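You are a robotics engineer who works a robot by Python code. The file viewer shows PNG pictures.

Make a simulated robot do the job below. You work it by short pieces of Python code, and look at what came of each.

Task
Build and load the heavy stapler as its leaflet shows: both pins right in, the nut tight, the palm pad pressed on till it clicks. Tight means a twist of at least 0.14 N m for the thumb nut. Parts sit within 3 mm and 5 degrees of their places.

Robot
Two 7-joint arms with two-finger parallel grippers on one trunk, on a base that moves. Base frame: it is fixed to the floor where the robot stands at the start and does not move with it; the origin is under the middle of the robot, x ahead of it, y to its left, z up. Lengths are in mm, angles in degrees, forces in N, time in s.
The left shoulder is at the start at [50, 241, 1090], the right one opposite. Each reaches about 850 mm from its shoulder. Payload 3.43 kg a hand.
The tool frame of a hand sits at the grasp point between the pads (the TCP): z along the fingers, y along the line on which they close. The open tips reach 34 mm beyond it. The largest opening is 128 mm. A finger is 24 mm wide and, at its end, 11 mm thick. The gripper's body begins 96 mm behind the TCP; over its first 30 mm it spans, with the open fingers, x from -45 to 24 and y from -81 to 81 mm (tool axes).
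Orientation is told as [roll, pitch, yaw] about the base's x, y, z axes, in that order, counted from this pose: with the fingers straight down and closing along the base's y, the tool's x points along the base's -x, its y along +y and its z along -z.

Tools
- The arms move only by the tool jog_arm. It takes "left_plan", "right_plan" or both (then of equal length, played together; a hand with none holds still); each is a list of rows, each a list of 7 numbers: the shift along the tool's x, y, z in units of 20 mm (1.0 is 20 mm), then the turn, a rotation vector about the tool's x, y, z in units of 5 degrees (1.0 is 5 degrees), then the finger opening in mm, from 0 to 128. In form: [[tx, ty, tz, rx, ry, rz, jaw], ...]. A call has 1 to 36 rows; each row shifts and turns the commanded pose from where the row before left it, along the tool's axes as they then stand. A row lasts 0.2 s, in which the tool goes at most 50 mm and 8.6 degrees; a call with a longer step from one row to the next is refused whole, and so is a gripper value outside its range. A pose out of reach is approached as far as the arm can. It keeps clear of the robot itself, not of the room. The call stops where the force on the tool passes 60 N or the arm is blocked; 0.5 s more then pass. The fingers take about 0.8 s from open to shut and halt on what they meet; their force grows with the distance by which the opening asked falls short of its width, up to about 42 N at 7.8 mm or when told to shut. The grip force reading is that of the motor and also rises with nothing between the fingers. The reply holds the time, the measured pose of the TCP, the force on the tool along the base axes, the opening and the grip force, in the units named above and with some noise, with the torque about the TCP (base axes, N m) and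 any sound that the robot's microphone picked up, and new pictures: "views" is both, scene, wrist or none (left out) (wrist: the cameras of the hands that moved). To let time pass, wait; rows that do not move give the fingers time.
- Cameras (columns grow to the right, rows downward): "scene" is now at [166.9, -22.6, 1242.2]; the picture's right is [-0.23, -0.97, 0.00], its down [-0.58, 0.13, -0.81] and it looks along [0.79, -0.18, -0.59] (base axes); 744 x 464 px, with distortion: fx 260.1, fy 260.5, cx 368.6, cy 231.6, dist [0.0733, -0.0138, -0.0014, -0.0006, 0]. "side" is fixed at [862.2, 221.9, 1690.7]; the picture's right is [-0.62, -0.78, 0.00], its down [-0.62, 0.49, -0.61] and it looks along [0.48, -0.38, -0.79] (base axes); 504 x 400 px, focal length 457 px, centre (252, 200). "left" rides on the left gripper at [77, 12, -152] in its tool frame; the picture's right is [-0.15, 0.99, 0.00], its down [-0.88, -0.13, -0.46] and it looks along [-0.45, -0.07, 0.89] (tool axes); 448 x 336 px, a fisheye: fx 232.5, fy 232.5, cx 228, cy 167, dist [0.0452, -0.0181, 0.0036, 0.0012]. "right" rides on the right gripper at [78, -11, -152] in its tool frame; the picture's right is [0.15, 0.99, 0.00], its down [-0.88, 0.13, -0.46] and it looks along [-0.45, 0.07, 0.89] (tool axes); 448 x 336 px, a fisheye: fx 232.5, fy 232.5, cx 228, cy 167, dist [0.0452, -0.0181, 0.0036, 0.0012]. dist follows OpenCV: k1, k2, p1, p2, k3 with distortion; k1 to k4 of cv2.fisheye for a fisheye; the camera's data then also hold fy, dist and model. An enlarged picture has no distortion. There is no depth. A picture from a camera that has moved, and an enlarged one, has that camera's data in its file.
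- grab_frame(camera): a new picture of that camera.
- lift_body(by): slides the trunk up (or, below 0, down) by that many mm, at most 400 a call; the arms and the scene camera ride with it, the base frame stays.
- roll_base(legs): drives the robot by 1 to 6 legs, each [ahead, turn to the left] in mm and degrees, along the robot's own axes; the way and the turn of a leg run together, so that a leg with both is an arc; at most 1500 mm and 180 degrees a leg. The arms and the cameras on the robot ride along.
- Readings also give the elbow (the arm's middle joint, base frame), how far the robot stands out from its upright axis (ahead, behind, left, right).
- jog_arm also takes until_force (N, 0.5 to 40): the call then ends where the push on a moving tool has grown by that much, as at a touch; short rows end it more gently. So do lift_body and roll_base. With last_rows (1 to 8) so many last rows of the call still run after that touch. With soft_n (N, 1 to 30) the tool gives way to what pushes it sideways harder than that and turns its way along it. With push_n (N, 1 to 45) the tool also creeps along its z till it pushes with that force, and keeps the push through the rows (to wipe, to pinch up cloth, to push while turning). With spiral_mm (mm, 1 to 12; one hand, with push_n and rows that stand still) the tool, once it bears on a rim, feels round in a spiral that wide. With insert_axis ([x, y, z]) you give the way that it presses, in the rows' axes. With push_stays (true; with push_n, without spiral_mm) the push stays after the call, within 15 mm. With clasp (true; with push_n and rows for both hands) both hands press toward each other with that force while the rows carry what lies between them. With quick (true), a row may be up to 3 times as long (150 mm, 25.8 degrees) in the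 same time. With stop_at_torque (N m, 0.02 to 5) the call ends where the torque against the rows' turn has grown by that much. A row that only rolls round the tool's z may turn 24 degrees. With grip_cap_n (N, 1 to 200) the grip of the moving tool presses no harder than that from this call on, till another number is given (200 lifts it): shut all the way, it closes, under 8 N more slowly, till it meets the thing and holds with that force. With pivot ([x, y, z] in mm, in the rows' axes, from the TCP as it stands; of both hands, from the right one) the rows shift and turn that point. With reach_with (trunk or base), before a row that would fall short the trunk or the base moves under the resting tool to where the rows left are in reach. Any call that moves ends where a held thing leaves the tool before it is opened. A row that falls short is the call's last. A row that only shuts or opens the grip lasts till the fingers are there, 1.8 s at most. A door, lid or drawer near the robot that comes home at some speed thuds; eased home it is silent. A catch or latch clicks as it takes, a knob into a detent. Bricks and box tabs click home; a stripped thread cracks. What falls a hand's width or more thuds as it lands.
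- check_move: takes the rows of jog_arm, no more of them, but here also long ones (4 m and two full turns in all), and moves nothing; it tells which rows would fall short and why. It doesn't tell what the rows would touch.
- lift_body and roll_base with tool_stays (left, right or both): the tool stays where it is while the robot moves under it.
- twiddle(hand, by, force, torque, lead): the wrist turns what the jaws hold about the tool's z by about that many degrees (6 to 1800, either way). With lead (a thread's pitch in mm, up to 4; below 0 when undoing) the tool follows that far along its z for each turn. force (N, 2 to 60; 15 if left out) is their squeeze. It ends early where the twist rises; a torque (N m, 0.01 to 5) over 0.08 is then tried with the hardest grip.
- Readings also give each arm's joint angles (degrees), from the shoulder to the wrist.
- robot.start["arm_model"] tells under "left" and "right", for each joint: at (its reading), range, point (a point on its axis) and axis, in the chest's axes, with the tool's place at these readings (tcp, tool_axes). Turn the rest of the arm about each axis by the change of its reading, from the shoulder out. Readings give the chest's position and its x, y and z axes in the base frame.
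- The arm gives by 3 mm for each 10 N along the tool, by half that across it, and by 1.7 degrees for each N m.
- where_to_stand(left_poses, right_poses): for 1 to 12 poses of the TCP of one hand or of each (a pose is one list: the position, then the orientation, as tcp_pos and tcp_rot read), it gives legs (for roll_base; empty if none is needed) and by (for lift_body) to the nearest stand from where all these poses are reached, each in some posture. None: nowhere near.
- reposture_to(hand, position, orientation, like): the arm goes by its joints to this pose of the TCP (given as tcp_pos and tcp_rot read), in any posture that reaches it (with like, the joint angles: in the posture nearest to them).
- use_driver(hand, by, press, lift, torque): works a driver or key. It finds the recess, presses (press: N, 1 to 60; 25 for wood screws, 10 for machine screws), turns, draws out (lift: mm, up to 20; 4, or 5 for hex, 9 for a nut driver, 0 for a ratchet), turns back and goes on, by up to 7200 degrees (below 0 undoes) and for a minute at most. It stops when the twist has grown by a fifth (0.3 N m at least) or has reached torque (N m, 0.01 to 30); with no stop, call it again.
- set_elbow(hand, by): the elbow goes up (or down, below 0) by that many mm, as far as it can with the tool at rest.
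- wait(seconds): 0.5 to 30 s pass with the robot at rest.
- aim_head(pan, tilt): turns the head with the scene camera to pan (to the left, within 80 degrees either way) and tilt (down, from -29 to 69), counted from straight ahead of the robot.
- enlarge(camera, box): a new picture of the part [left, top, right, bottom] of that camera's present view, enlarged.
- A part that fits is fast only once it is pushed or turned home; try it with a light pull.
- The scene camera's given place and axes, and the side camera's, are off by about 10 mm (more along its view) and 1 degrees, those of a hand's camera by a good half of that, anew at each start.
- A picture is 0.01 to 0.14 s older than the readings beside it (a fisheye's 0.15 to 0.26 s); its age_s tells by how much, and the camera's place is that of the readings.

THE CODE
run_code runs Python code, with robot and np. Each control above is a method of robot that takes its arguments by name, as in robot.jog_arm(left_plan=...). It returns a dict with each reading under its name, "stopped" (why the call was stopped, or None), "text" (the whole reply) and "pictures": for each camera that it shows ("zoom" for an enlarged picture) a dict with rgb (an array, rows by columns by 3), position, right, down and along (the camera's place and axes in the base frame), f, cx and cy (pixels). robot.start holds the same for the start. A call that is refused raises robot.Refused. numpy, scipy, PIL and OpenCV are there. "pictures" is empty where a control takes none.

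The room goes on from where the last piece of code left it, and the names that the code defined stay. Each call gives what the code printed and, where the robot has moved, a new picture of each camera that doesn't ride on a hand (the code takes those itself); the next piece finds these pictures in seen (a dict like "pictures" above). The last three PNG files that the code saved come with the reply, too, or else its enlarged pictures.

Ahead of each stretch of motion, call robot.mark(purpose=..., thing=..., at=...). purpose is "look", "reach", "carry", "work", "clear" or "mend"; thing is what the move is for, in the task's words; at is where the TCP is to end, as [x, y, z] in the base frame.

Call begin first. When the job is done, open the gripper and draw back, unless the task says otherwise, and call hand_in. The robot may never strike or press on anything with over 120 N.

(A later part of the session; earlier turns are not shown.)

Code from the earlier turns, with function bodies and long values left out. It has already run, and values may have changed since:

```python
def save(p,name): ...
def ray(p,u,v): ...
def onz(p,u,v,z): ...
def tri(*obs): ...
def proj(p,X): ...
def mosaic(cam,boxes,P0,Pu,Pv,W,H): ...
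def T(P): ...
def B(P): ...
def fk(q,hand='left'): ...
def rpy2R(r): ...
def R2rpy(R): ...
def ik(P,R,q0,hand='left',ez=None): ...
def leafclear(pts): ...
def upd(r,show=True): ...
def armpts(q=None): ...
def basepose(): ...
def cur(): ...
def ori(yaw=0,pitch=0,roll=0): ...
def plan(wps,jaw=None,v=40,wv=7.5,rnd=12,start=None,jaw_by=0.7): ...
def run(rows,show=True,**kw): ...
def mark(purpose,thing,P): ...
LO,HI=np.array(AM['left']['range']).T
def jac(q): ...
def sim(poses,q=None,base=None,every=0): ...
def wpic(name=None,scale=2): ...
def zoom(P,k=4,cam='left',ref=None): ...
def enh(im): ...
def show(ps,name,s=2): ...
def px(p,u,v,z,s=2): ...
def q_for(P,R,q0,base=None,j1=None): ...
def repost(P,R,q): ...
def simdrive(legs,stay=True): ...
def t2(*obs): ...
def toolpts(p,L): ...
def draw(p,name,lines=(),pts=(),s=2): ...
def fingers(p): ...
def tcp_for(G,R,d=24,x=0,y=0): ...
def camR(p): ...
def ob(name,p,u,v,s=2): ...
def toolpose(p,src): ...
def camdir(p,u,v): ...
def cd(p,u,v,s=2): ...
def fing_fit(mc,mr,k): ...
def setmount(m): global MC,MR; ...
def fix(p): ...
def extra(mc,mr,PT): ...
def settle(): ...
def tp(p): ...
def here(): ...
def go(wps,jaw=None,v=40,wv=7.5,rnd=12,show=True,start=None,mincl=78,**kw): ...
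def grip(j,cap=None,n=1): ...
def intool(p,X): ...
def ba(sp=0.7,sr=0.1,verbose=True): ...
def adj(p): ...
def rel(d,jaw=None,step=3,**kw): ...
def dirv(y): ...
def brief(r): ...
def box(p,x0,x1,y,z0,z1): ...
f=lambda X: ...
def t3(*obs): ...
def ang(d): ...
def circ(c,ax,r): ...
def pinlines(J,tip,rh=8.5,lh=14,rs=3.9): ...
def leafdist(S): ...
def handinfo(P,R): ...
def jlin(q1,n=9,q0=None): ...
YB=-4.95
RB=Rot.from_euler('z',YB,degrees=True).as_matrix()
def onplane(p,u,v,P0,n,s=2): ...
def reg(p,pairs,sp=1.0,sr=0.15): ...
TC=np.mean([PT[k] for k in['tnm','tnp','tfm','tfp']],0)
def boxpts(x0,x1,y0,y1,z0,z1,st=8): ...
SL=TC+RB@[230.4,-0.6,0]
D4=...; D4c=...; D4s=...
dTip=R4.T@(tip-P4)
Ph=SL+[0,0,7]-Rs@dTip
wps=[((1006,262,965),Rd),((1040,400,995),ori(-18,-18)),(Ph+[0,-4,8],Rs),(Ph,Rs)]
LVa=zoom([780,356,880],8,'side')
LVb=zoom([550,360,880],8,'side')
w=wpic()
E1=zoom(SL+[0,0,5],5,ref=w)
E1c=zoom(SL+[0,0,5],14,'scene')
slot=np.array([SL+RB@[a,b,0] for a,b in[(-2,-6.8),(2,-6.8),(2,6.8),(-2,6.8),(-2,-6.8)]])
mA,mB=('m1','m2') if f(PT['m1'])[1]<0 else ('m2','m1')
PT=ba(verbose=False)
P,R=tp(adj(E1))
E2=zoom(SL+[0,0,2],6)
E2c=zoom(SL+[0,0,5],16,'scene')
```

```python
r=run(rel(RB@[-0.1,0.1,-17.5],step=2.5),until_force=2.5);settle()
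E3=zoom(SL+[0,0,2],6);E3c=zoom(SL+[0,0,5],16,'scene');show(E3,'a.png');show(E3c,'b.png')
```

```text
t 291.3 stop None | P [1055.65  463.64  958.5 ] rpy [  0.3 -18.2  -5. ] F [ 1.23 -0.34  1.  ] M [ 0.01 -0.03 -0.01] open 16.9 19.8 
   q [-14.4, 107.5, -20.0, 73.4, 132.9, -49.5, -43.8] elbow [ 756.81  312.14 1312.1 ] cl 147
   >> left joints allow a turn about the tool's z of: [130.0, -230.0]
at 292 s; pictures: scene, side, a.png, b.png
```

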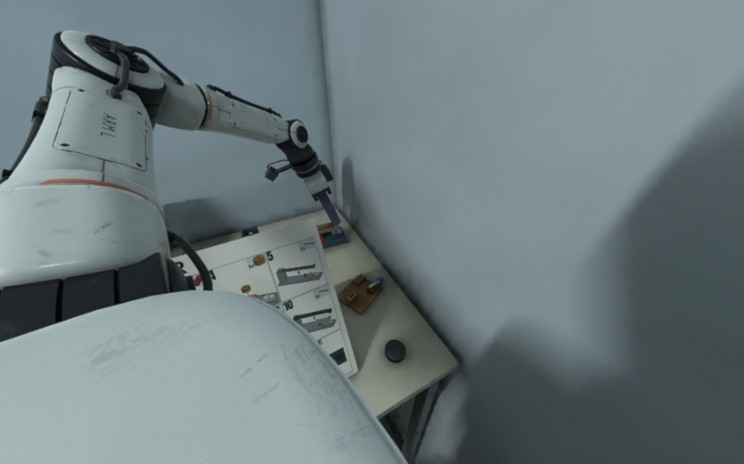

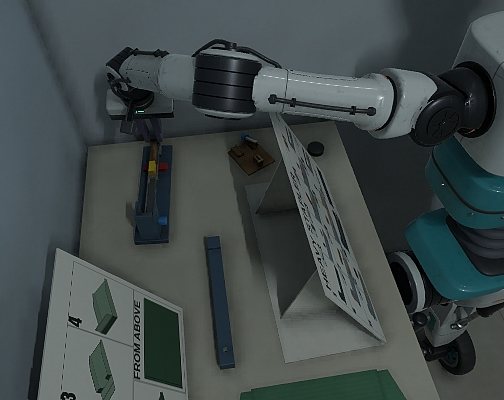

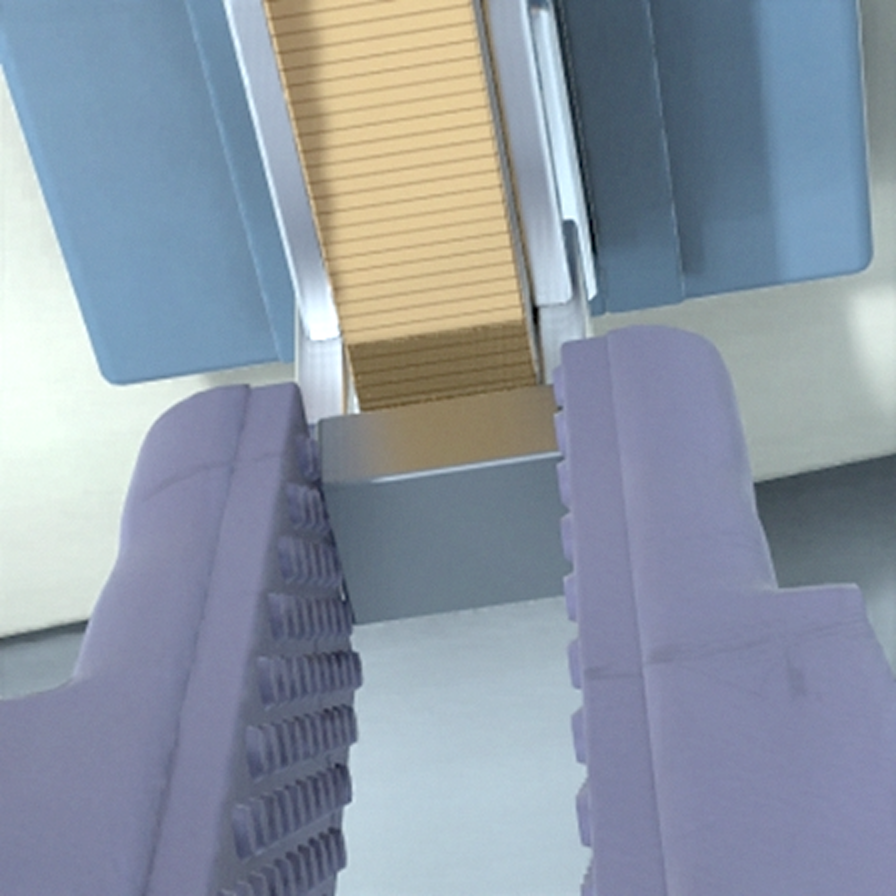

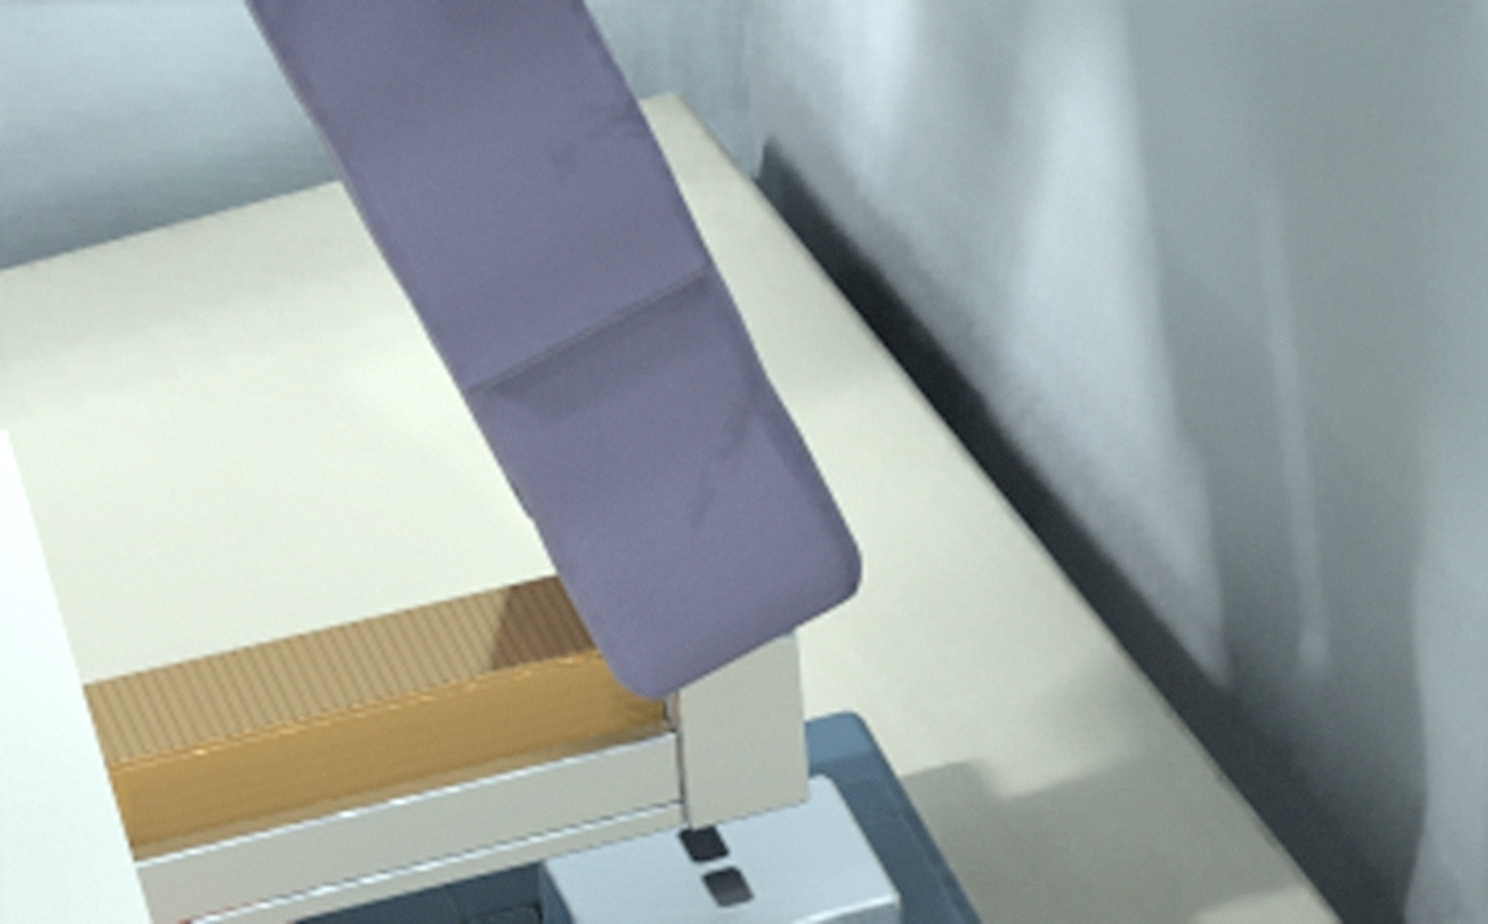

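```python
P,R=here();mark('clear','driver',P+[-20,0,45])
grip(28);go([(P+[-4,0,20],R),(P+[-25,-5,48],R)],rnd=6);settle()
E4c=zoom(SL+[0,0,5],16,'scene');show(E4c,'a.png',s=1);show(LVa,'b.png');show(LVb,'c.png')
```

```text
t 292.5 stop None | P [1055.64  463.86  958.5 ] rpy [ -0.3 -18.   -4.8] F [-0.15  0.26 -0.2 ] M [-0.   -0.01 -0.03] open 28.1 0.1 
   q [-15.2, 107.2, -18.9, 72.7, 132.9, -50.5, -44.0] elbow [ 757.98  312.11 1309.2 ] cl 146
   >> left_mean force: [-0.35, 0.13, 0.18]
   >> right_mean force: [0.0, 0.27, -0.01]
   >> left joints allow a turn about the tool's z of: [130.0, -230.0]
t 293.6 stop None | P [1029.55  458.4  1006.8 ] rpy [  0.3 -18.4  -5. ] F [-0.38  1.28  0.4 ] M [ 0.01 -0.   -0.03] open 28.1 0.2 
   q [0.7, 114.8, -35.0, 79.4, 138.2, -50.9, -45.8] elbow [ 736.87  300.28 1349.  ] cl 171
   >> left joints allow a turn about the tool's z of: [130.0, -230.0]
at 294 s; pictures: scene, side, a.png, b.png, c.png
```

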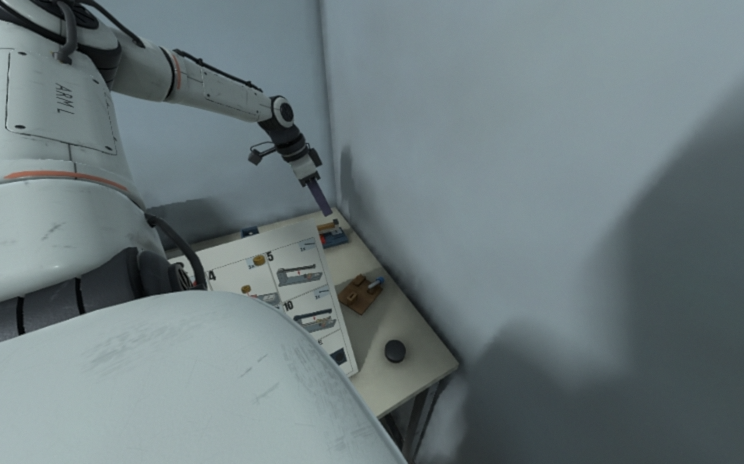

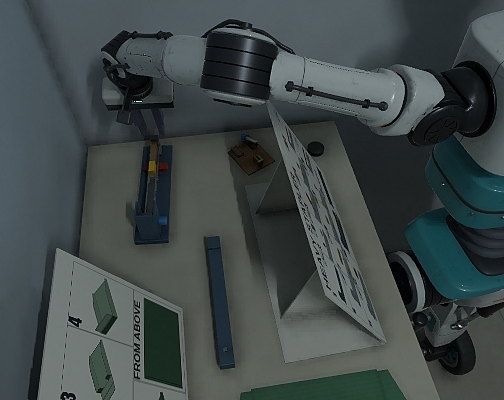

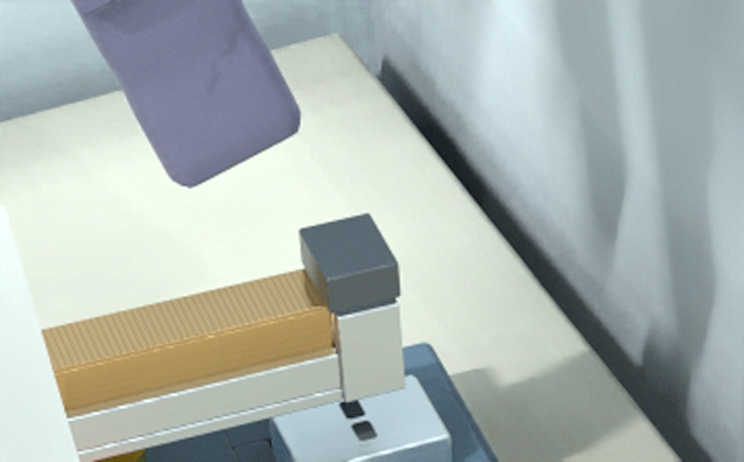

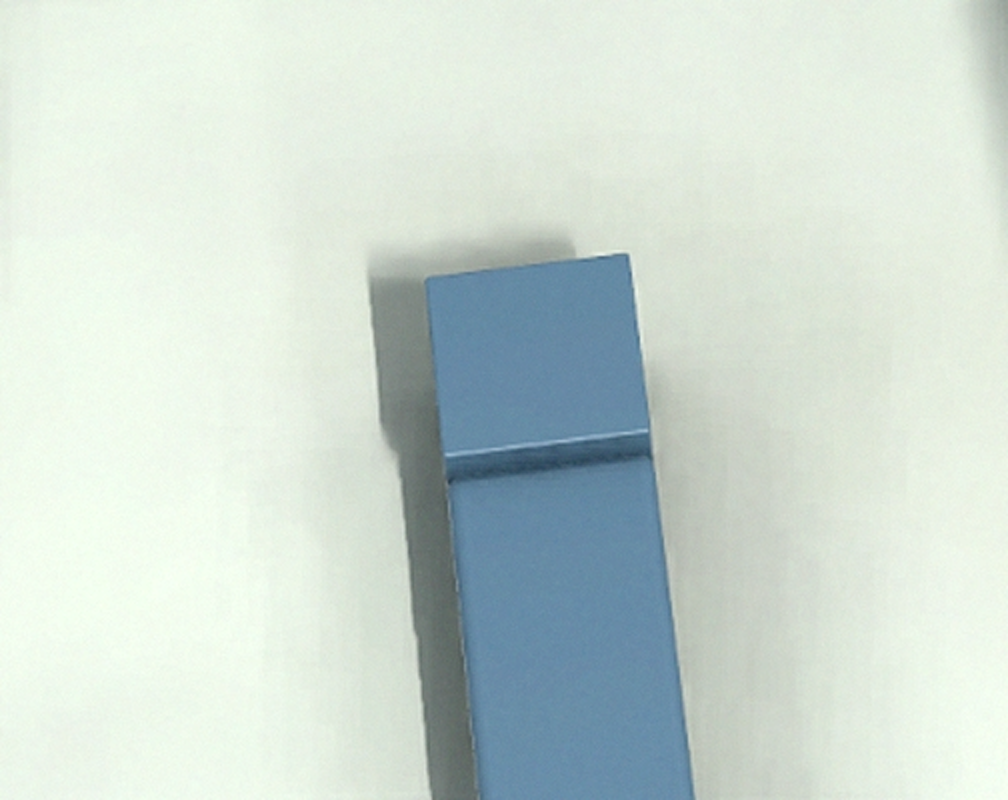

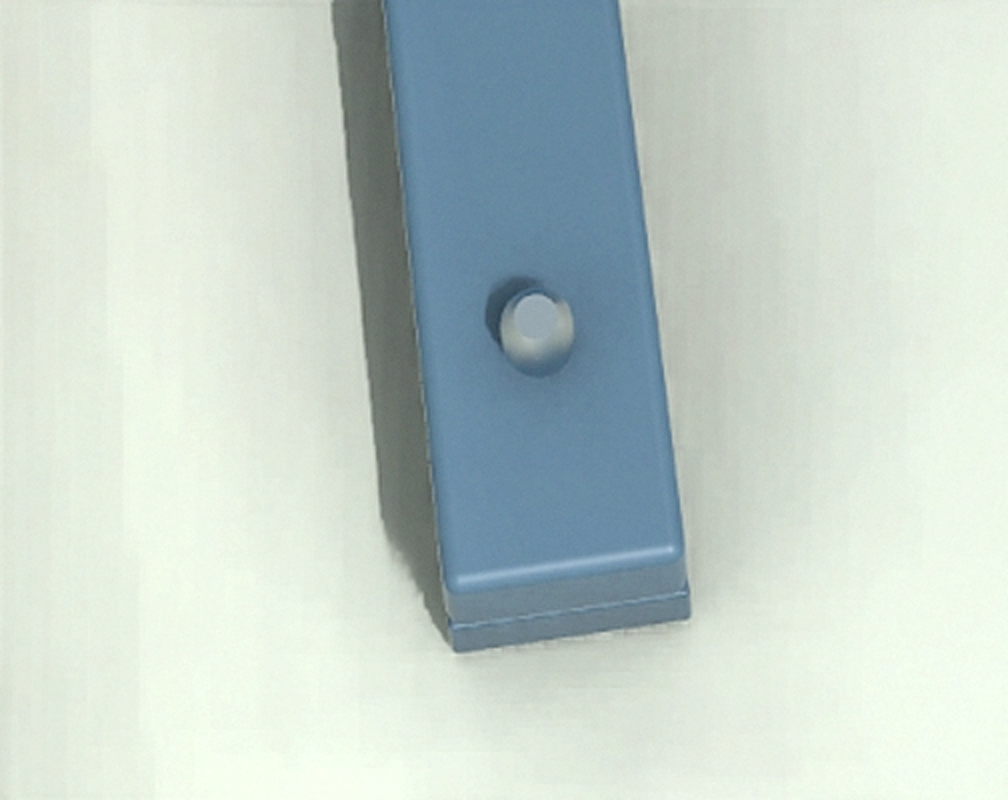

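```python
a,b=adj(LVa),adj(LVb)
LB=np.array([px(a,*uv,887.5) for uv in[(426,278),(628,254),(648,429),(444,455)]]);print(LB,LB.mean(0))
LN=np.array([px(b,*uv,860.5) for uv in[(453,652),(691,617)]]);print(LN)
d=LB.mean(0)-LN.mean(0);YL=np.degrees(np.arctan2(d[1],d[0]));print(YL,np.linalg.norm(d[:2]))
n=dirv(YL);print('bar top at block',onplane(a,550,469,LB[2],n),'foot top',onplane(b,570,606,LN[0],n),'bar top nose',onplane(b,566,570,LN[0],n))
print('stud',px(b,537,338,880),onplane(b,536,316,LN.mean(0),dirv(YL+90)),[px(b,536,316,z) for z in(886,888,890)],px(b,501,335,882),px(b,574,326,882))
print(PT.get('lh'))
for u in(675,690,705):
  for yaw in(180+YL,YL):
    for j1 in(30,50,70):
        P=np.array([u,LB.mean(0)[1]+(u-LB.mean(0)[0])*np.tan(np.radians(YL)),899]);best=None
        for q0 in([j1,135,-70,110,100,-60,100],[j1,135,-70,110,100,-60,-80],[j1,135,-70,110,100,-60,-150]):
            q,e=q_for(P,ori(yaw),q0,j1=j1)
            if e<.5: print(u,round(yaw),j1,q.round(),round(leafclear(armpts(q))),handinfo(P,ori(yaw)));break
print(LO,HI)
```

```text
[[795.82 368.49 887.5 ]
 [795.41 341.9  887.5 ]
 [768.29 342.42 887.5 ]
 [768.5  368.85 887.5 ]] [782.   355.41 887.5 ]
[[529.   372.15 860.5 ]
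 [528.64 345.27 860.5 ]]
-0.7452526617489869 253.20870186365957
bar top at block [768.46 355.55 880.7 ] foot top [528.82 358.55 870.47] bar top nose [528.82 358.5  882.89]
stud [555.81 358.49 880.  ] [560.36 358.3  874.26] [array([556.17, 358.3 , 886.  ]), array([555.45, 358.3 , 888.  ]), array([554.74, 358.3 , 890.  ])] [556.08 362.44 882.  ] [555.8  354.23 882.  ]
[783.61 369.01 877.21]
675 179 30 [  30.  135. -105.  115.  128.  -24.  121.] 128 umax 783 wmax 423 zmin 865 leaf 97
675 179 50 [  50.  139. -109.  115.  106.  -38.  135.] 120 umax 783 wmax 423 zmin 865 leaf 97
675 179 70 [  70.  145. -110.  115.   93.  -55.  139.] 101 umax 783 wmax 423 zmin 865 leaf 97
675 -1 30 [  30.  135. -105.  115.  128.  -24.  -59.] 128 umax 721 wmax 423 zmin 865 leaf 97
675 -1 50 [  50.  139. -109.  115.  106.  -38.  -45.] 120 umax 721 wmax 423 zmin 865 leaf 97
675 -1 70 [  70.  145. -110.  115.   93.  -55.  -41.] 101 umax 721 wmax 423 zmin 865 leaf 97
690 179 30 [  30.  134. -103.  115.  124.  -25.  126.] 128 umax 798 wmax 423 zmin 865 leaf 97
690 179 50 [  50.  138. -107.  115.  105.  -39.  138.] 121 umax 798 wmax 423 zmin 865 leaf 97
690 179 70 [  70.  143. -109.  115.   92.  -55.  141.] 103 umax 798 wmax 423 zmin 865 leaf 97
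690 -1 30 [  30.  134. -103.  115.  124.  -25.  -54.] 128 umax 736 wmax 423 zmin 865 leaf 97
690 -1 50 [  50.  138. -107.  115.  105.  -39.  -42.] 121 umax 736 wmax 423 zmin 865 leaf 97
690 -1 70 [  70.  143. -109.  115.   92.  -55.  -39.] 103 umax 736 wmax 423 zmin 865 leaf 97
705 179 30 [  30.  133. -100.  116.  121.  -26.  131.] 128 umax 813 wmax 423 zmin 865 leaf 96
705 179 50 [  50.  136. -105.  116.  103.  -40.  142.] 121 umax 813 wmax 423 zmin 865 leaf 96
705 179 70 [  70.  141. -108.  116.   92.  -56.  144.] 104 umax 813 wmax 423 zmin 865 leaf 96
705 -1 30 [  30.  133. -100.  116.  121.  -26.  -49.] 128 umax 751 wmax 423 zmin 865 leaf 96
705 -1 50 [  50.  136. -105.  116.  103.  -40.  -38.] 121 umax 751 wmax 423 zmin 865 leaf 96
705 -1 70 [  70.  141. -108.  116.   92.  -56.  -36.] 104 umax 751 wmax 423 zmin 865 leaf 96
[ -66.  -23. -147.    2. -164. -115. -172.] [170. 147. 147. 144. 164. 115. 172.]
at 294 s; pictures: none, as the robot has not moved
```

```python
LH=LB.mean(0)*[1,1,0];Pl=LH-107*dirv(YL)+[0,0,899];Rl=ori(180+YL);print(Pl)
wps=[((930,425,1020),ori(55,-8)),((810,395,1015),ori(120,0)),((700,364,975),ori(172)),(Pl+[0,0,45],Rl)]
rows,poses=plan(wps,jaw=46,start=here());q=sim(poses,every=2)
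for P,R in poses[::3]: print(handinfo(P,R))
print(len(rows),robot.check_move(left_plan=rows)['text'])
rows2,poses2=plan([(Pl,Rl)],start=poses[-1]);q=sim(poses2,q=q)
```

```text
[675.01 356.8  899.  ]
0 [1023.  456. 1007.] [  1. 117. -37.  82. 139. -49. -42.] err 0.0 el [ 732.  297. 1359.] cl 176 min 176
2 [1001.  448. 1010.] [  1. 123. -43.  89. 142. -43. -29.] err 0.0 el [ 734.  280. 1390.] cl 191 min 176
4 [ 977.  441. 1014.] [ -1. 130. -46.  95. 145. -39. -15.] err 0.0 el [ 742.  262. 1418.] cl 203 min 176
6 [ 953.  433. 1017.] [ -4. 136. -49.  99. 149. -37.  -3.] err 0.0 el [ 755.  243. 1440.] cl 212 min 176
8 [ 929.  425. 1020.] [ -7. 141. -52. 102. 154. -36.   8.] err 0.0 el [ 769.  227. 1456.] cl 213 min 176
10 [ 902.  418. 1019.] [ -8. 143. -56. 104. 159. -36.  17.] err 0.0 el [ 771.  217. 1465.] cl 211 min 176
12 [ 875.  411. 1018.] [ -8. 145. -60. 106. 164. -35.  25.] err 0.0 el [ 773.  210. 1471.] cl 210 min 176
14 [ 849.  405. 1017.] [ -5. 145. -64. 108. 164. -36.  36.] err 0.0 el [ 761.  208. 1473.] cl 211 min 176
16 [ 822.  398. 1015.] [ -2. 145. -69. 109. 164. -38.  47.] err 0.0 el [ 747.  207. 1474.] cl 211 min 176
18 [ 792.  390. 1009.] [  1. 145. -74. 111. 164. -36.  58.] err 0.0 el [ 733.  205. 1474.] cl 204 min 176
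20 [761. 381. 997.] [  3. 145. -80. 114. 164. -33.  68.] err 0.0 el [ 720.  205. 1473.] cl 192 min 176
22 [730. 373. 986.] [  6. 145. -86. 116. 164. -31.  78.] err 0.0 el [ 706.  205. 1471.] cl 180 min 176
24 [698. 363. 971.] [  9. 144. -93. 117. 164. -27.  87.] err 0.0 el [ 690.  208. 1465.] cl 166 min 166
26 [675. 357. 944.] [ 12. 140. -99. 117. 164. -23.  90.] err 0.0 el [ 678.  222. 1449.] cl 148 min 148
umax 1046 wmax 524 zmin 971 leaf 168
umax 1018 wmax 509 zmin 975 leaf 142
umax 1000 wmax 488 zmin 981 leaf 121
umax 979 wmax 463 zmin 984 leaf 88
umax 941 wmax 451 zmin 982 leaf 74
umax 905 wmax 448 zmin 981 leaf 69
umax 864 wmax 450 zmin 975 leaf 69
umax 843 wmax 446 zmin 958 leaf 77
umax 806 wmax 432 zmin 937 leaf 81
27 every row is in reach
2 [675. 357. 899.] [  13.  132. -101.  115.  164.  -17.   91.] err 0.0 el [ 678.  252. 1417.] cl 133 min 133
at 294 s; pictures: scene, side
```

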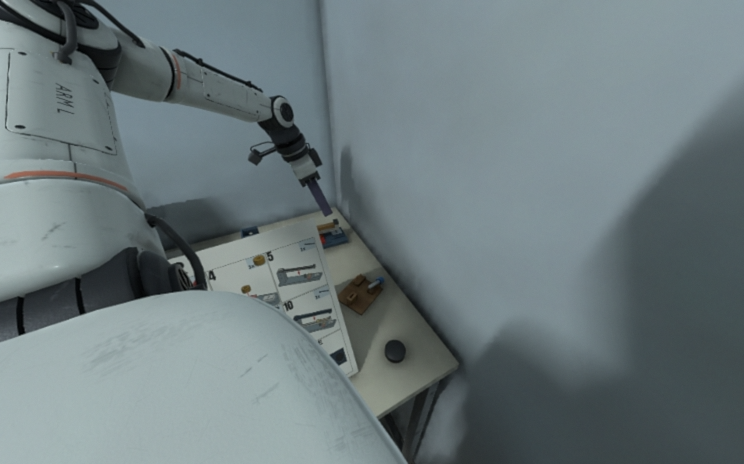

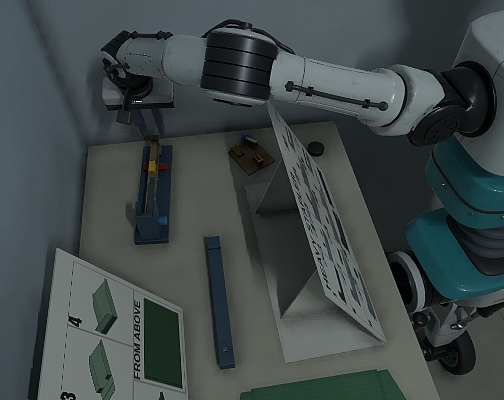

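```python
ql,e=q_for(Pl+[0,0,55],Rl,[42,140,-107,115,110,-35,130],j1=42);print(ql,e);jlin(ql,13)
q=sim(plan([(Pl,Rl)],start=(Pl+[0,0,55],Rl))[1],q=ql)
PL2=TC*[1,1,0]+RB@[109.5,0,0]+[0,0,1008]
wl=[(Pl+[8,2,50],Rl),((760,385,1010),ori(165)),((850,405,1022),ori(100)),((915,445,1022),ori(20)),(PL2+[0,0,8],ori(YB)),(PL2,ori(YB))]
rows,poses=plan(wl,start=(Pl,Rl));q=sim(poses,q=q,every=3)
```

```text
[  42.    145.79 -100.48  116.97  117.75  -41.12  126.87] 2.2764340336433058e-05
[1030.  458. 1007.] [  0. -18.  -5.] [ 734.  299. 1348.] 171 umax 1055 wmax 529 zmin 971 leaf 174
[1004.  462. 1007.] [ -2. -15.   9.] [ 726.  293. 1360.] 177 umax 1029 wmax 530 zmin 970 leaf 167
[ 976.  465. 1007.] [ -3. -13.  23.] [ 716.  286. 1372.] 183 umax 1006 wmax 531 zmin 970 leaf 165
[ 946.  467. 1006.] [ -3. -10.  38.] [ 704.  279. 1382.] 188 umax 987 wmax 528 zmin 969 leaf 166
[ 914.  468. 1006.] [-3. -9. 52.] [ 692.  270. 1391.] 193 umax 967 wmax 519 zmin 969 leaf 145
[ 880.  466. 1004.] [-3. -8. 67.] [ 678.  262. 1399.] 198 umax 941 wmax 506 zmin 968 leaf 128
[ 847.  461. 1002.] [-3. -7. 83.] [ 663.  252. 1405.] 201 umax 909 wmax 498 zmin 965 leaf 116
[813. 453. 998.] [-3. -6. 98.] [ 648.  242. 1410.] 205 umax 878 wmax 490 zmin 961 leaf 106
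[780. 442. 992.] [ -3.  -5. 114.] [ 632.  231. 1413.] 208 umax 849 wmax 481 zmin 956 leaf 95
[749. 426. 985.] [ -3.  -4. 130.] [ 615.  220. 1415.] 198 umax 824 wmax 478 zmin 949 leaf 90
[721. 406. 976.] [ -3.  -3. 147.] [ 598.  208. 1415.] 184 umax 816 wmax 468 zmin 940 leaf 91
[696. 382. 965.] [ -2.  -1. 163.] [ 581.  195. 1413.] 166 umax 803 wmax 449 zmin 930 leaf 96
[675. 355. 953.] [ -0.  -0. 179.] [ 564.  182. 1409.] 146 umax 783 wmax 421 zmin 919 leaf 82
2 [675. 357. 899.] [  43.  137. -108.  115.  113.  -32.  131.] err 0.0 el [ 577.  220. 1384.] cl 126 min 126
0 [678. 358. 916.] [  42.  140. -105.  116.  114.  -35.  130.] err 0.0 el [ 574.  210. 1393.] cl 133 min 133
3 [744. 379. 997.] [ 40. 143. -85. 114. 120. -52. 124.] err 0.0 el [ 582.  200. 1412.] cl 187 min 133
6 [ 785.  391. 1013.] [ 41. 138. -77. 111. 118. -58. 110.] err 0.0 el [ 589.  218. 1398.] cl 203 min 133
9 [ 815.  397. 1017.] [ 42. 133. -72. 109. 116. -63.  93.] err 0.0 el [ 596.  236. 1382.] cl 197 min 133
12 [ 846.  404. 1021.] [ 43. 128. -68. 105. 113. -68.  75.] err 0.0 el [ 608.  254. 1364.] cl 186 min 133
15 [ 865.  414. 1022.] [ 45. 124. -65. 102. 111. -71.  55.] err 0.0 el [ 618.  269. 1347.] cl 176 min 133
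18 [ 883.  425. 1022.] [ 46. 119. -63.  98. 109. -75.  33.] err 0.0 el [ 629.  281. 1331.] cl 166 min 133
21 [ 901.  436. 1022.] [ 46. 115. -61.  93. 106. -78.  12.] err 0.0 el [ 643.  293. 1316.] cl 155 min 133
24 [ 921.  450. 1021.] [ 47. 110. -58.  88. 104. -81. -10.] err 0.0 el [ 661.  304. 1298.] cl 144 min 133
27 [ 944.  472. 1014.] [ 46. 102. -54.  79. 100. -85. -32.] err 0.0 el [ 689.  316. 1273.] cl 128 min 128
28 [ 946.  474. 1008.] [ 46. 102. -54.  78.  99. -84. -33.] err 0.1 el [ 691.  317. 1270.] cl 126 min 126
at 294 s; pictures: none, as the robot has not moved
```

```python
w1=[((975,405,1025),ori(12,-12))]
rows,poses=plan(w1,start=here());q1=sim(poses);ql,e=q_for(Pl+[0,0,45],Rl,[42,140,-107,115,110,-35,130],j1=40);print(ql);jlin(ql,11,q0=q1)
```

```text
4 [ 975.  405. 1025.] [  3. 132. -46. 101. 142. -41. -25.] err 0.0 el [ 726.  252. 1429.] cl 208 min 178
[  40.    143.98 -101.68  116.68  118.89  -37.94  126.27]
[ 975.  402. 1024.] [  0. -12.  12.] [ 727.  250. 1428.] 208 umax 1003 wmax 468 zmin 988 leaf 103
[ 943.  413. 1022.] [ -1. -11.  28.] [ 713.  245. 1431.] 210 umax 978 wmax 475 zmin 986 leaf 111
[ 910.  420. 1019.] [-2. -9. 45.] [ 698.  240. 1433.] 211 umax 959 wmax 475 zmin 982 leaf 107
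[ 876.  425. 1014.] [-3. -8. 62.] [ 683.  235. 1435.] 212 umax 935 wmax 467 zmin 978 leaf 92
[ 843.  425. 1009.] [-3. -7. 79.] [ 667.  229. 1435.] 209 umax 904 wmax 463 zmin 972 leaf 83
[ 810.  423. 1002.] [-4. -6. 96.] [ 652.  223. 1434.] 204 umax 873 wmax 459 zmin 965 leaf 78
[779. 416. 993.] [ -4.  -4. 112.] [ 636.  217. 1431.] 196 umax 846 wmax 457 zmin 956 leaf 71
[749. 406. 983.] [ -4.  -3. 129.] [ 620.  211. 1428.] 186 umax 819 wmax 458 zmin 946 leaf 71
[722. 393. 971.] [ -3.  -2. 146.] [ 604.  204. 1423.] 173 umax 813 wmax 455 zmin 935 leaf 77
[697. 375. 958.] [ -2.  -1. 163.] [ 589.  198. 1417.] 159 umax 802 wmax 442 zmin 923 leaf 88
[675. 355. 943.] [ -0.  -0. 179.] [ 573.  191. 1410.] 141 umax 783 wmax 421 zmin 909 leaf 87
at 294 s; pictures: none, as the robot has not moved
```

```python
mark('reach','lever',Pl)
go(w1,jaw=44);repost(Pl+[0,0,45],Rl,ql);settle()
w=wpic();L1=zoom(LB.mean(0),4,ref=w);L1b=zoom(Pl*[1,1,0]+[0,0,881],3,ref=w);print(tp(w)[0],R2rpy(tp(w)[1]))
bar=[np.array([LH+dirv(YL+90)*s*13.3+dirv(YL)*t+[0,0,881.3] for t in np.linspace(-14,-253,12)]) for s in(1,-1)]
draw(fix(L1),'a.png',lines=[np.vstack([LB,LB[:1]])]);draw(fix(L1b),'b.png',lines=bar+fingers(fix(L1b)))
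```

```text
t 295.6 stop None | P [ 975.64  405.84 1025.9 ] rpy [ -0.2 -12.2  12. ] F [ 0.25 -0.44 -0.1 ] M [-0.02  0.01 -0.02] open 44.0 0.1 
   q [7.2, 129.9, -46.5, 100.2, 137.1, -43.7, -21.5] elbow [ 713.98  254.01 1415.3 ] cl 204
   >> left joints allow a turn about the tool's z of: [160.0, -210.0]
t 299.1 stop None | P [675.82 355.59 943.8 ] rpy [ -0.2   0.1 179.5] F [0.51 0.52 0.7 ] M [-0.02 -0.03 -0.02] open 44.0 0.2 
   q [39.4, 144.0, -101.6, 116.6, 119.7, -37.5, 125.9] elbow [ 573.43  190.92 1411.6 ] cl 143
[673.66 358.99 944.87] [ -0.24   0.13 179.44]
at 300 s; pictures: scene, side, a.png, b.png
```

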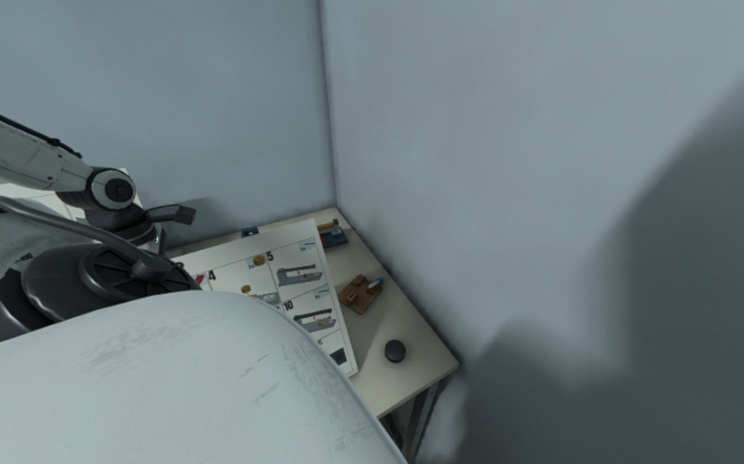

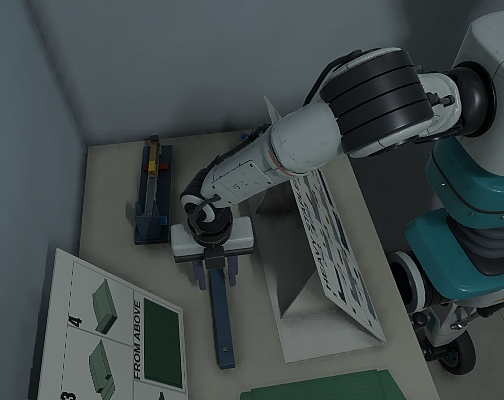

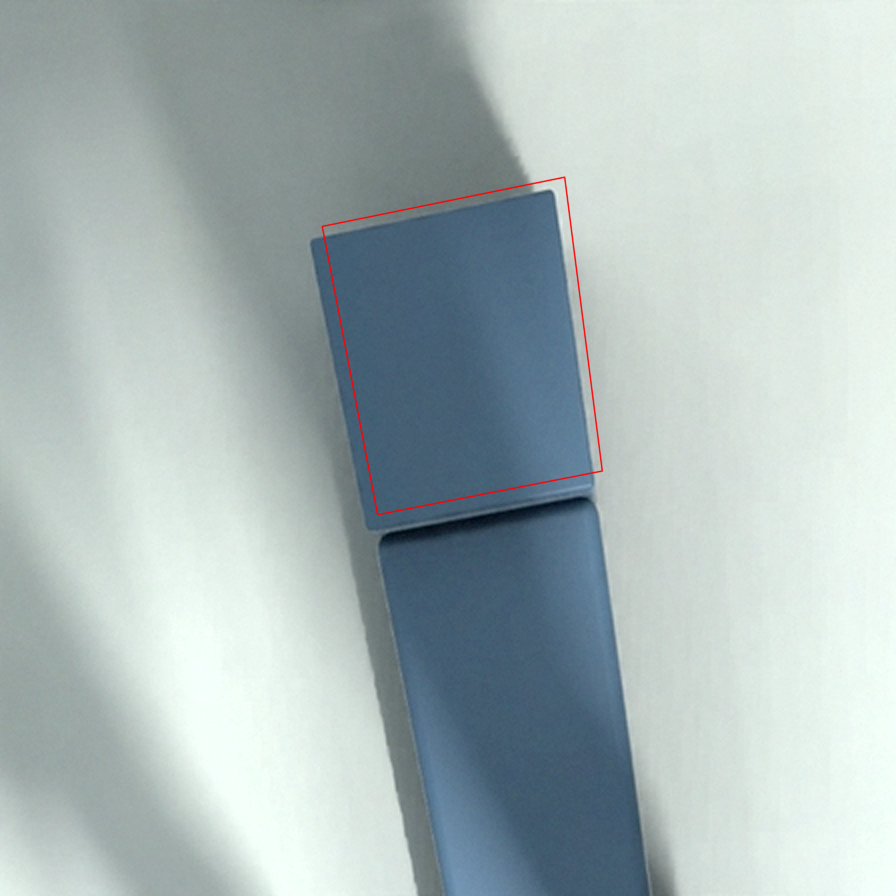

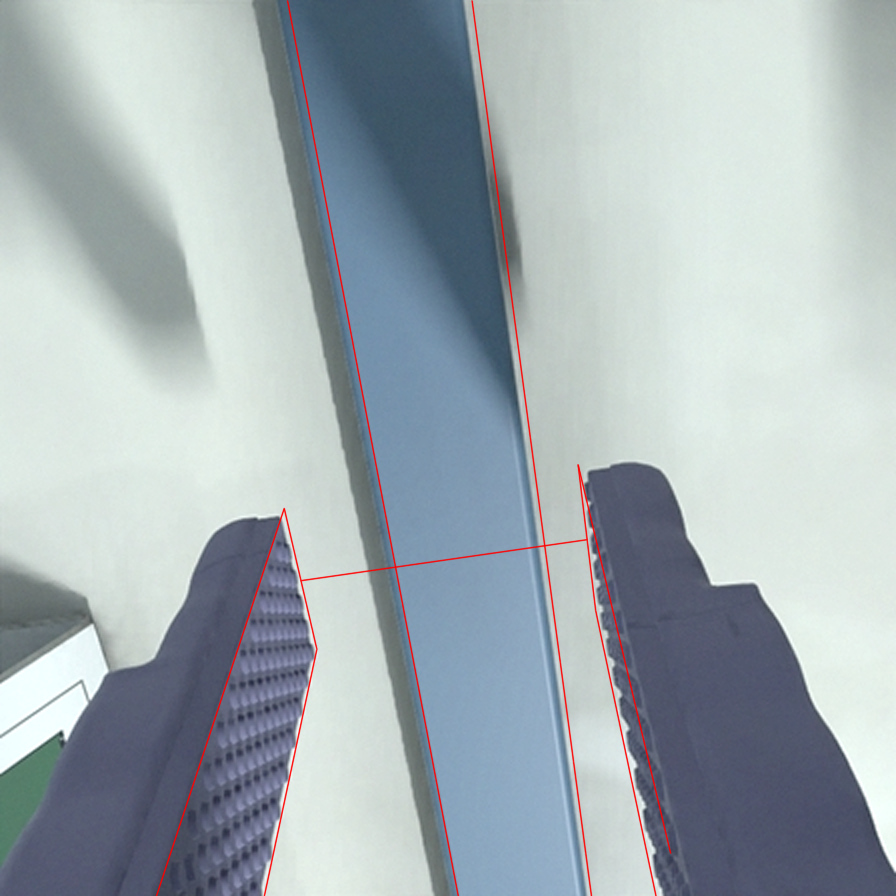

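```python
for nme,a,b in[('lb1',(310,240),(426,278)),('lb2',(553,189),(628,254)),('lb3',(594,486),(648,429)),('lb4',(366,530),(444,455))]:
    ob(nme,L1,*a);ob(nme,LVa,*b)
PT=ba(verbose=False);print(np.array([PT['lb%d'%i] for i in(1,2,3,4)]))
p=fix(L1);c=np.mean([px(p,*uv,887.5) for uv in[(310,240),(553,189),(594,486),(366,530)]],0);p=fix(L1b)
e=(px(p,450,895,879)+px(p,586,895,880))/2;d=c-e;y=np.degrees(np.arctan2(d[1],d[0]));print(c,e,y)
Pl=c*[1,1,0]-107*dirv(y)+[0,0,899.5];Rl=ori(180+y);print(Pl)
r=go([(Pl,Rl)],v=18);settle();w=wpic();L2=zoom(Pl*[1,1,0]+[0,0,881],3,ref=w);print(tp(w)[0]);show(L2,'a.png')
```

```text
cost 253.2 n 362 mount [0.31 3.02 4.16 0.83 0.32 0.86] sd [0.32 0.25 0.99 0.06 0.06 0.06]
bad [('pA', 12, 2.7), ('pA', 7, 2.8), ('d2', 12, 2.9), ('ledm', 14, 2.6), ('tfm', 19, 2.5), ('tfp', 19, 2.8), ('st2', 19, 2.6), ('r1', 20, 3.4), ('tnp', 20, 3.3), ('tfp', 20, 2.6)]
[[793.94 368.66 890.98]
 [793.72 342.27 890.67]
 [766.45 342.64 891.06]
 [766.7  369.09 891.06]]
[780.86 356.76 887.5 ] [584.07 359.38 879.5 ] -0.7630003990609876
[673.87 358.19 899.5 ]
t 301.1 stop None | P [674.23 354.12 897.4 ] rpy [  0.2  -0.2 178.9] F [ 0.12  0.19 -0.6 ] M [-0.01 -0.04 -0.01] open 44.0 0.0 
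   q [39.5, 136.5, -107.0, 114.3, 116.6, -30.7, 128.3] elbow [ 588.55  222.68 1387.2 ] cl 127
   >> left joints allow a turn about the tool's z of: [310.0, -80.0]
[673.79 355.56 898.14]
at 302 s; pictures: scene, side, a.png
```

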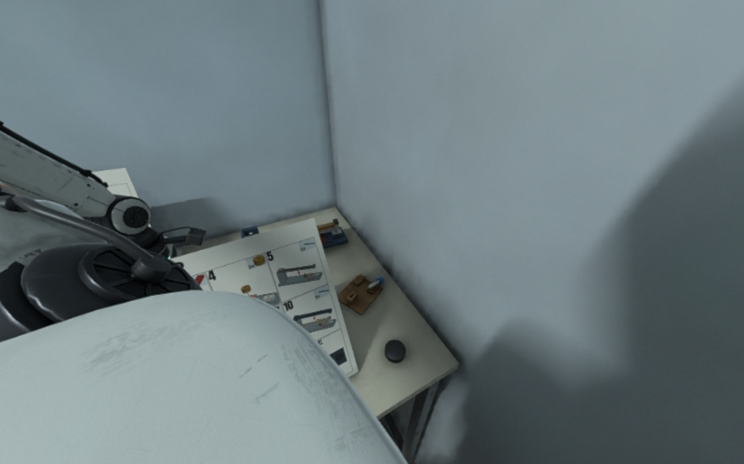

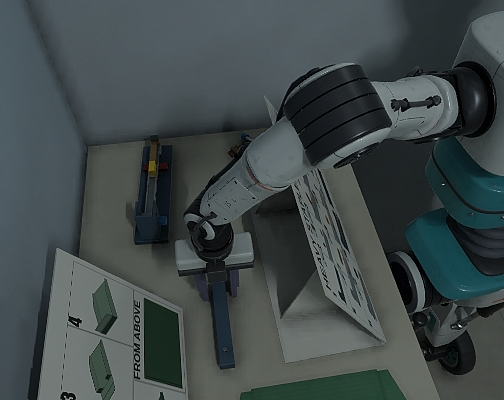

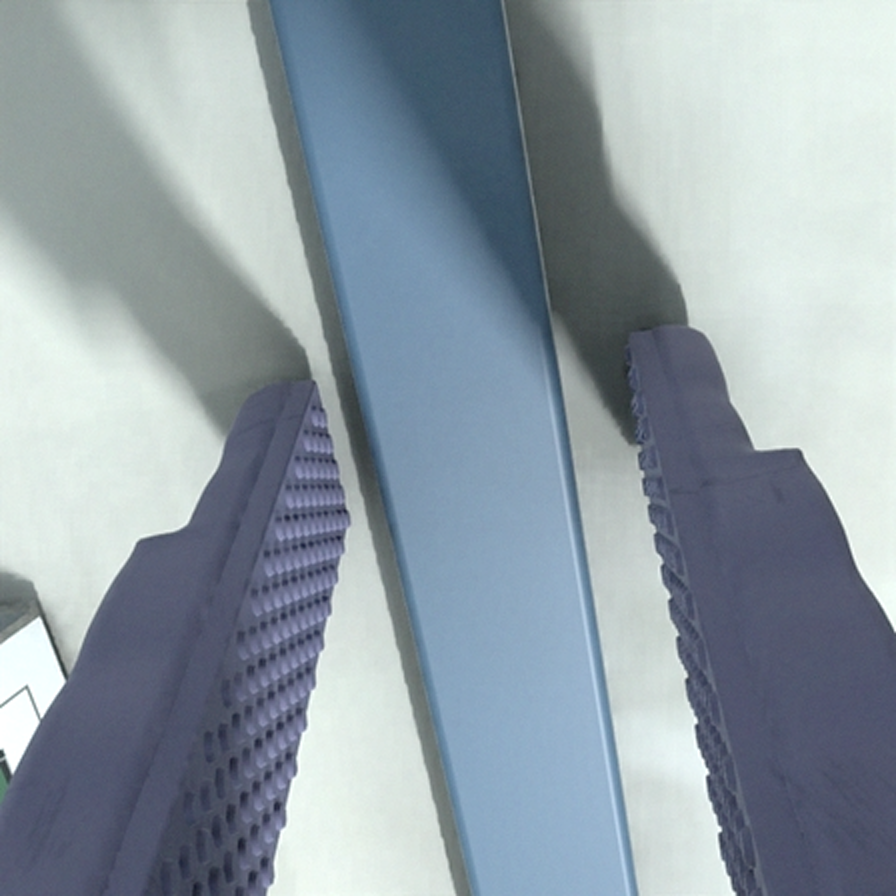

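```python
r=run(rel([0,2,0.7],jaw=0)+[[0,0,0,0,0,0,0]]*1,grip_cap_n=38);settle()
w=wpic();L3=zoom(LB.mean(0),3,ref=w);L3s=zoom([550,360,880],8,'side');print(tp(w)[0],R2rpy(tp(w)[1]));show(L3,'a.png');show(w,'b.png')
```

```text
t 302.6 stop None | P [676.26 357.45 900.3 ] rpy [  0.2  -0.1 178.9] F [ 0.12  1.22 -1.5 ] M [ 0.03  0.02 -0.01] open 26.5 42.3 
   q [39.6, 136.5, -106.7, 113.9, 116.8, -31.2, 128.0] elbow [ 588.14  219.35 1388.2 ] cl 129
   >> left joints allow a turn about the tool's z of: [310.0, -80.0]
[674.95 358.15 898.84] [  0.29  -0.14 178.81]
at 303 s; pictures: scene, side, a.png, b.png
```

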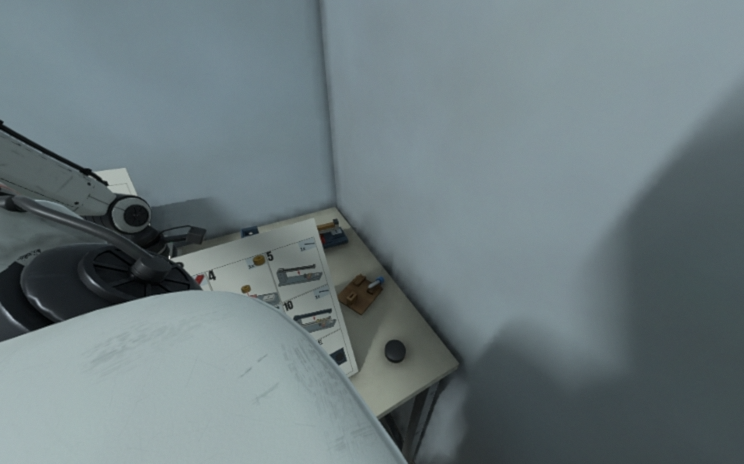

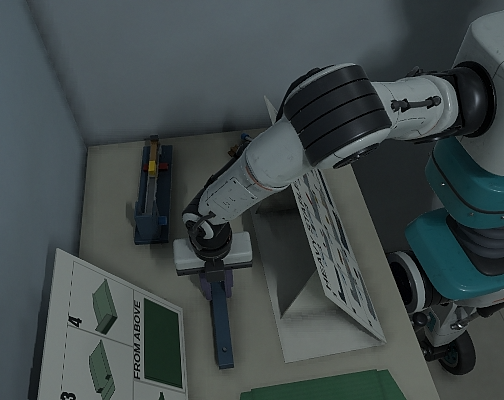

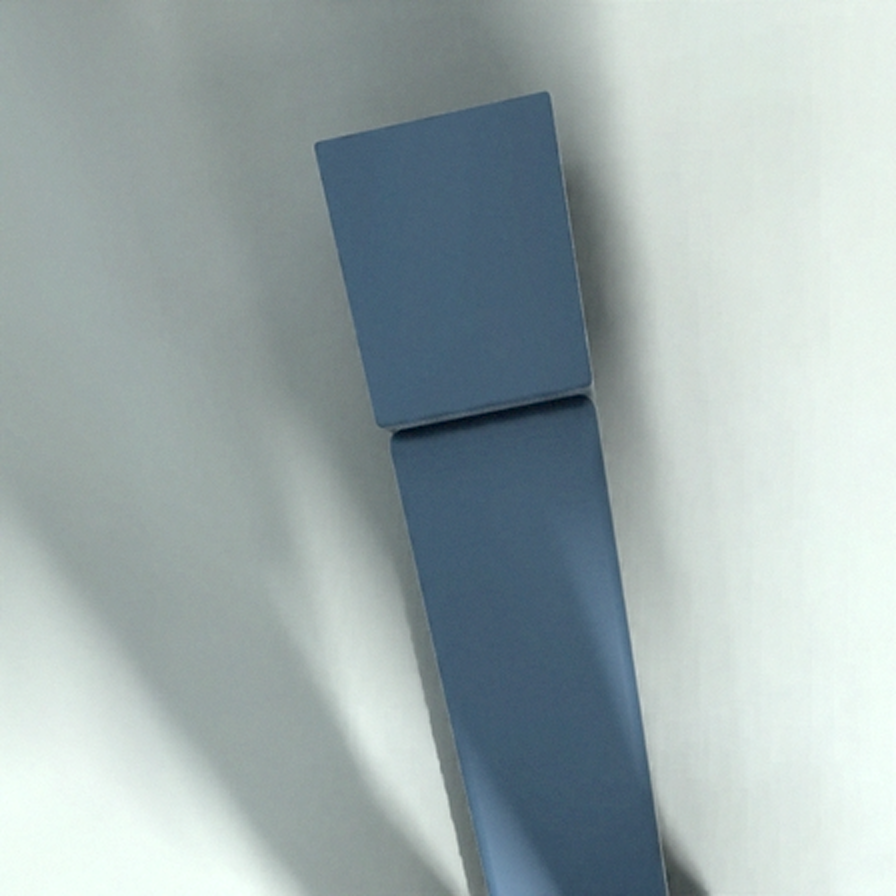

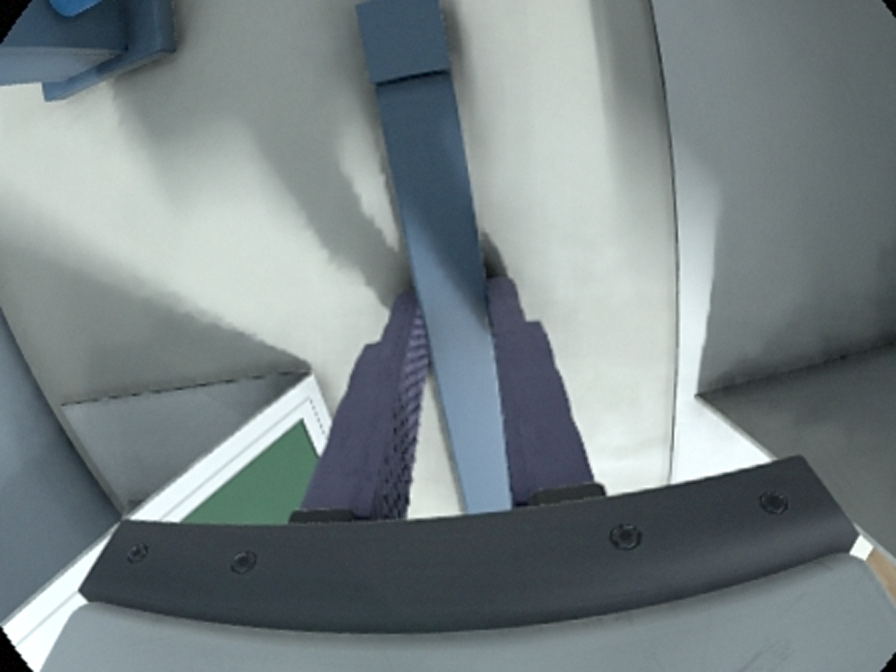

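```python
p=fix(L3)
for z in(887,888,889,890):
    C=np.array([px(p,*uv,z) for uv in[(315,142),(550,91),(592,388),(379,429)]]);print(z,np.linalg.norm(C-np.roll(C,1,0),axis=1),intool(p,C.mean(0)))
C=np.array([px(p,*uv,889) for uv in[(315,142),(550,91),(592,388),(379,429)]]);lbT=intool(p,C.mean(0))
RL=ori(YB);PL2=TC*[1,1,0]+RB@[2.5,0,0]+[0,0,959.4+27.5+7]-RL@lbT;print(PL2)
P,R=here()
wl=[(P+[6,1,45],R),((775,385,1012),ori(168)),((858,405,1024),ori(108)),((918,445,1024),ori(22)),(PL2+[0,0,8],RL),(PL2,RL)]
rows,poses=plan(wl,start=(P,R));q=sim(poses,every=3)
for P_,R_ in poses[::2]: print((P_+R_@[-147,0,38]).round(),(P_+R_@[121,0,38]).round(),handinfo(P_,R_))
```

```text
887 [27.9  26.63 27.94 26.46] [107.43   0.14  11.57]
888 [27.73 26.46 27.77 26.3 ] [107.24   0.23  10.57]
889 [27.55 26.29 27.59 26.13] [107.06   0.33   9.57]
890 [27.38 26.13 27.42 25.96] [106.88   0.42   8.57]
[ 946.12  473.67 1003.47]
0 [677. 359. 916.] [  39.  139. -105.  115.  118.  -33.  127.] err 0.0 el [ 584.  215. 1398.] cl 135 min 135
3 [748. 377. 992.] [ 35. 142. -84. 115. 123. -48. 126.] err 0.0 el [ 596.  204. 1421.] cl 184 min 135
6 [ 796.  390. 1015.] [ 36. 138. -74. 111. 121. -56. 115.] err 0.0 el [ 605.  221. 1410.] cl 205 min 135
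9 [ 826.  397. 1019.] [ 37. 133. -69. 108. 118. -61.  98.] err 0.0 el [ 611.  238. 1393.] cl 200 min 135
12 [ 856.  405. 1024.] [ 38. 128. -65. 105. 115. -66.  81.] err 0.0 el [ 621.  256. 1374.] cl 190 min 135
15 [ 872.  414. 1024.] [ 40. 124. -63. 101. 113. -70.  61.] err 0.0 el [ 628.  269. 1357.] cl 180 min 135
18 [ 887.  425. 1024.] [ 41. 120. -61.  97. 111. -73.  40.] err 0.0 el [ 636.  281. 1341.] cl 171 min 135
21 [ 903.  435. 1024.] [ 42. 116. -59.  94. 108. -76.  19.] err 0.0 el [ 647.  291. 1326.] cl 161 min 135
24 [ 918.  445. 1024.] [ 43. 112. -56.  89. 106. -79.  -3.] err 0.0 el [ 659.  300. 1310.] cl 151 min 135
27 [ 940.  468. 1014.] [ 42. 104. -53.  81. 102. -83. -27.] err 0.0 el [ 684.  313. 1284.] cl 135 min 135
29 [ 946.  474. 1003.] [ 42. 102. -52.  78. 101. -82. -33.] err 0.1 el [ 692.  316. 1275.] cl 130 min 130
[530. 361. 879.] [798. 356. 878.] umax 786 wmax 426 zmin 882 leaf 100
[571. 383. 932.] [838. 358. 932.] umax 826 wmax 437 zmin 936 leaf 87
[631. 417. 973.] [892. 358. 973.] umax 881 wmax 454 zmin 977 leaf 95
[665. 457. 977.] [904. 335. 977.] umax 895 wmax 460 zmin 981 leaf 96
[706. 493. 980.] [906. 314. 980.] umax 901 wmax 460 zmin 984 leaf 85
[754. 522. 983.] [903. 299. 983.] umax 904 wmax 456 zmin 987 leaf 79
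[807. 543. 986.] [896. 290. 986.] umax 926 wmax 455 zmin 990 leaf 80
[855. 558. 986.] [877. 291. 986.] umax 935 wmax 459 zmin 990 leaf 88
[902. 563. 986.] [857. 299. 986.] umax 946 wmax 467 zmin 990 leaf 96
[947. 559. 986.] [838. 314. 986.] umax 957 wmax 476 zmin 990 leaf 109
[989. 546. 986.] [822. 337. 986.] umax 964 wmax 491 zmin 990 leaf 128
[1025.  526.  986.] [811. 365. 986.] umax 966 wmax 505 zmin 990 leaf 146
[1054.  501.  986.] [806. 399. 986.] umax 969 wmax 515 zmin 990 leaf 151
[1078.  480.  980.] [813. 443. 980.] umax 981 wmax 529 zmin 984 leaf 167
[1091.  462.  972.] [824. 481. 972.] umax 992 wmax 540 zmin 976 leaf 181
at 303 s; pictures: none, as the robot has not moved
```

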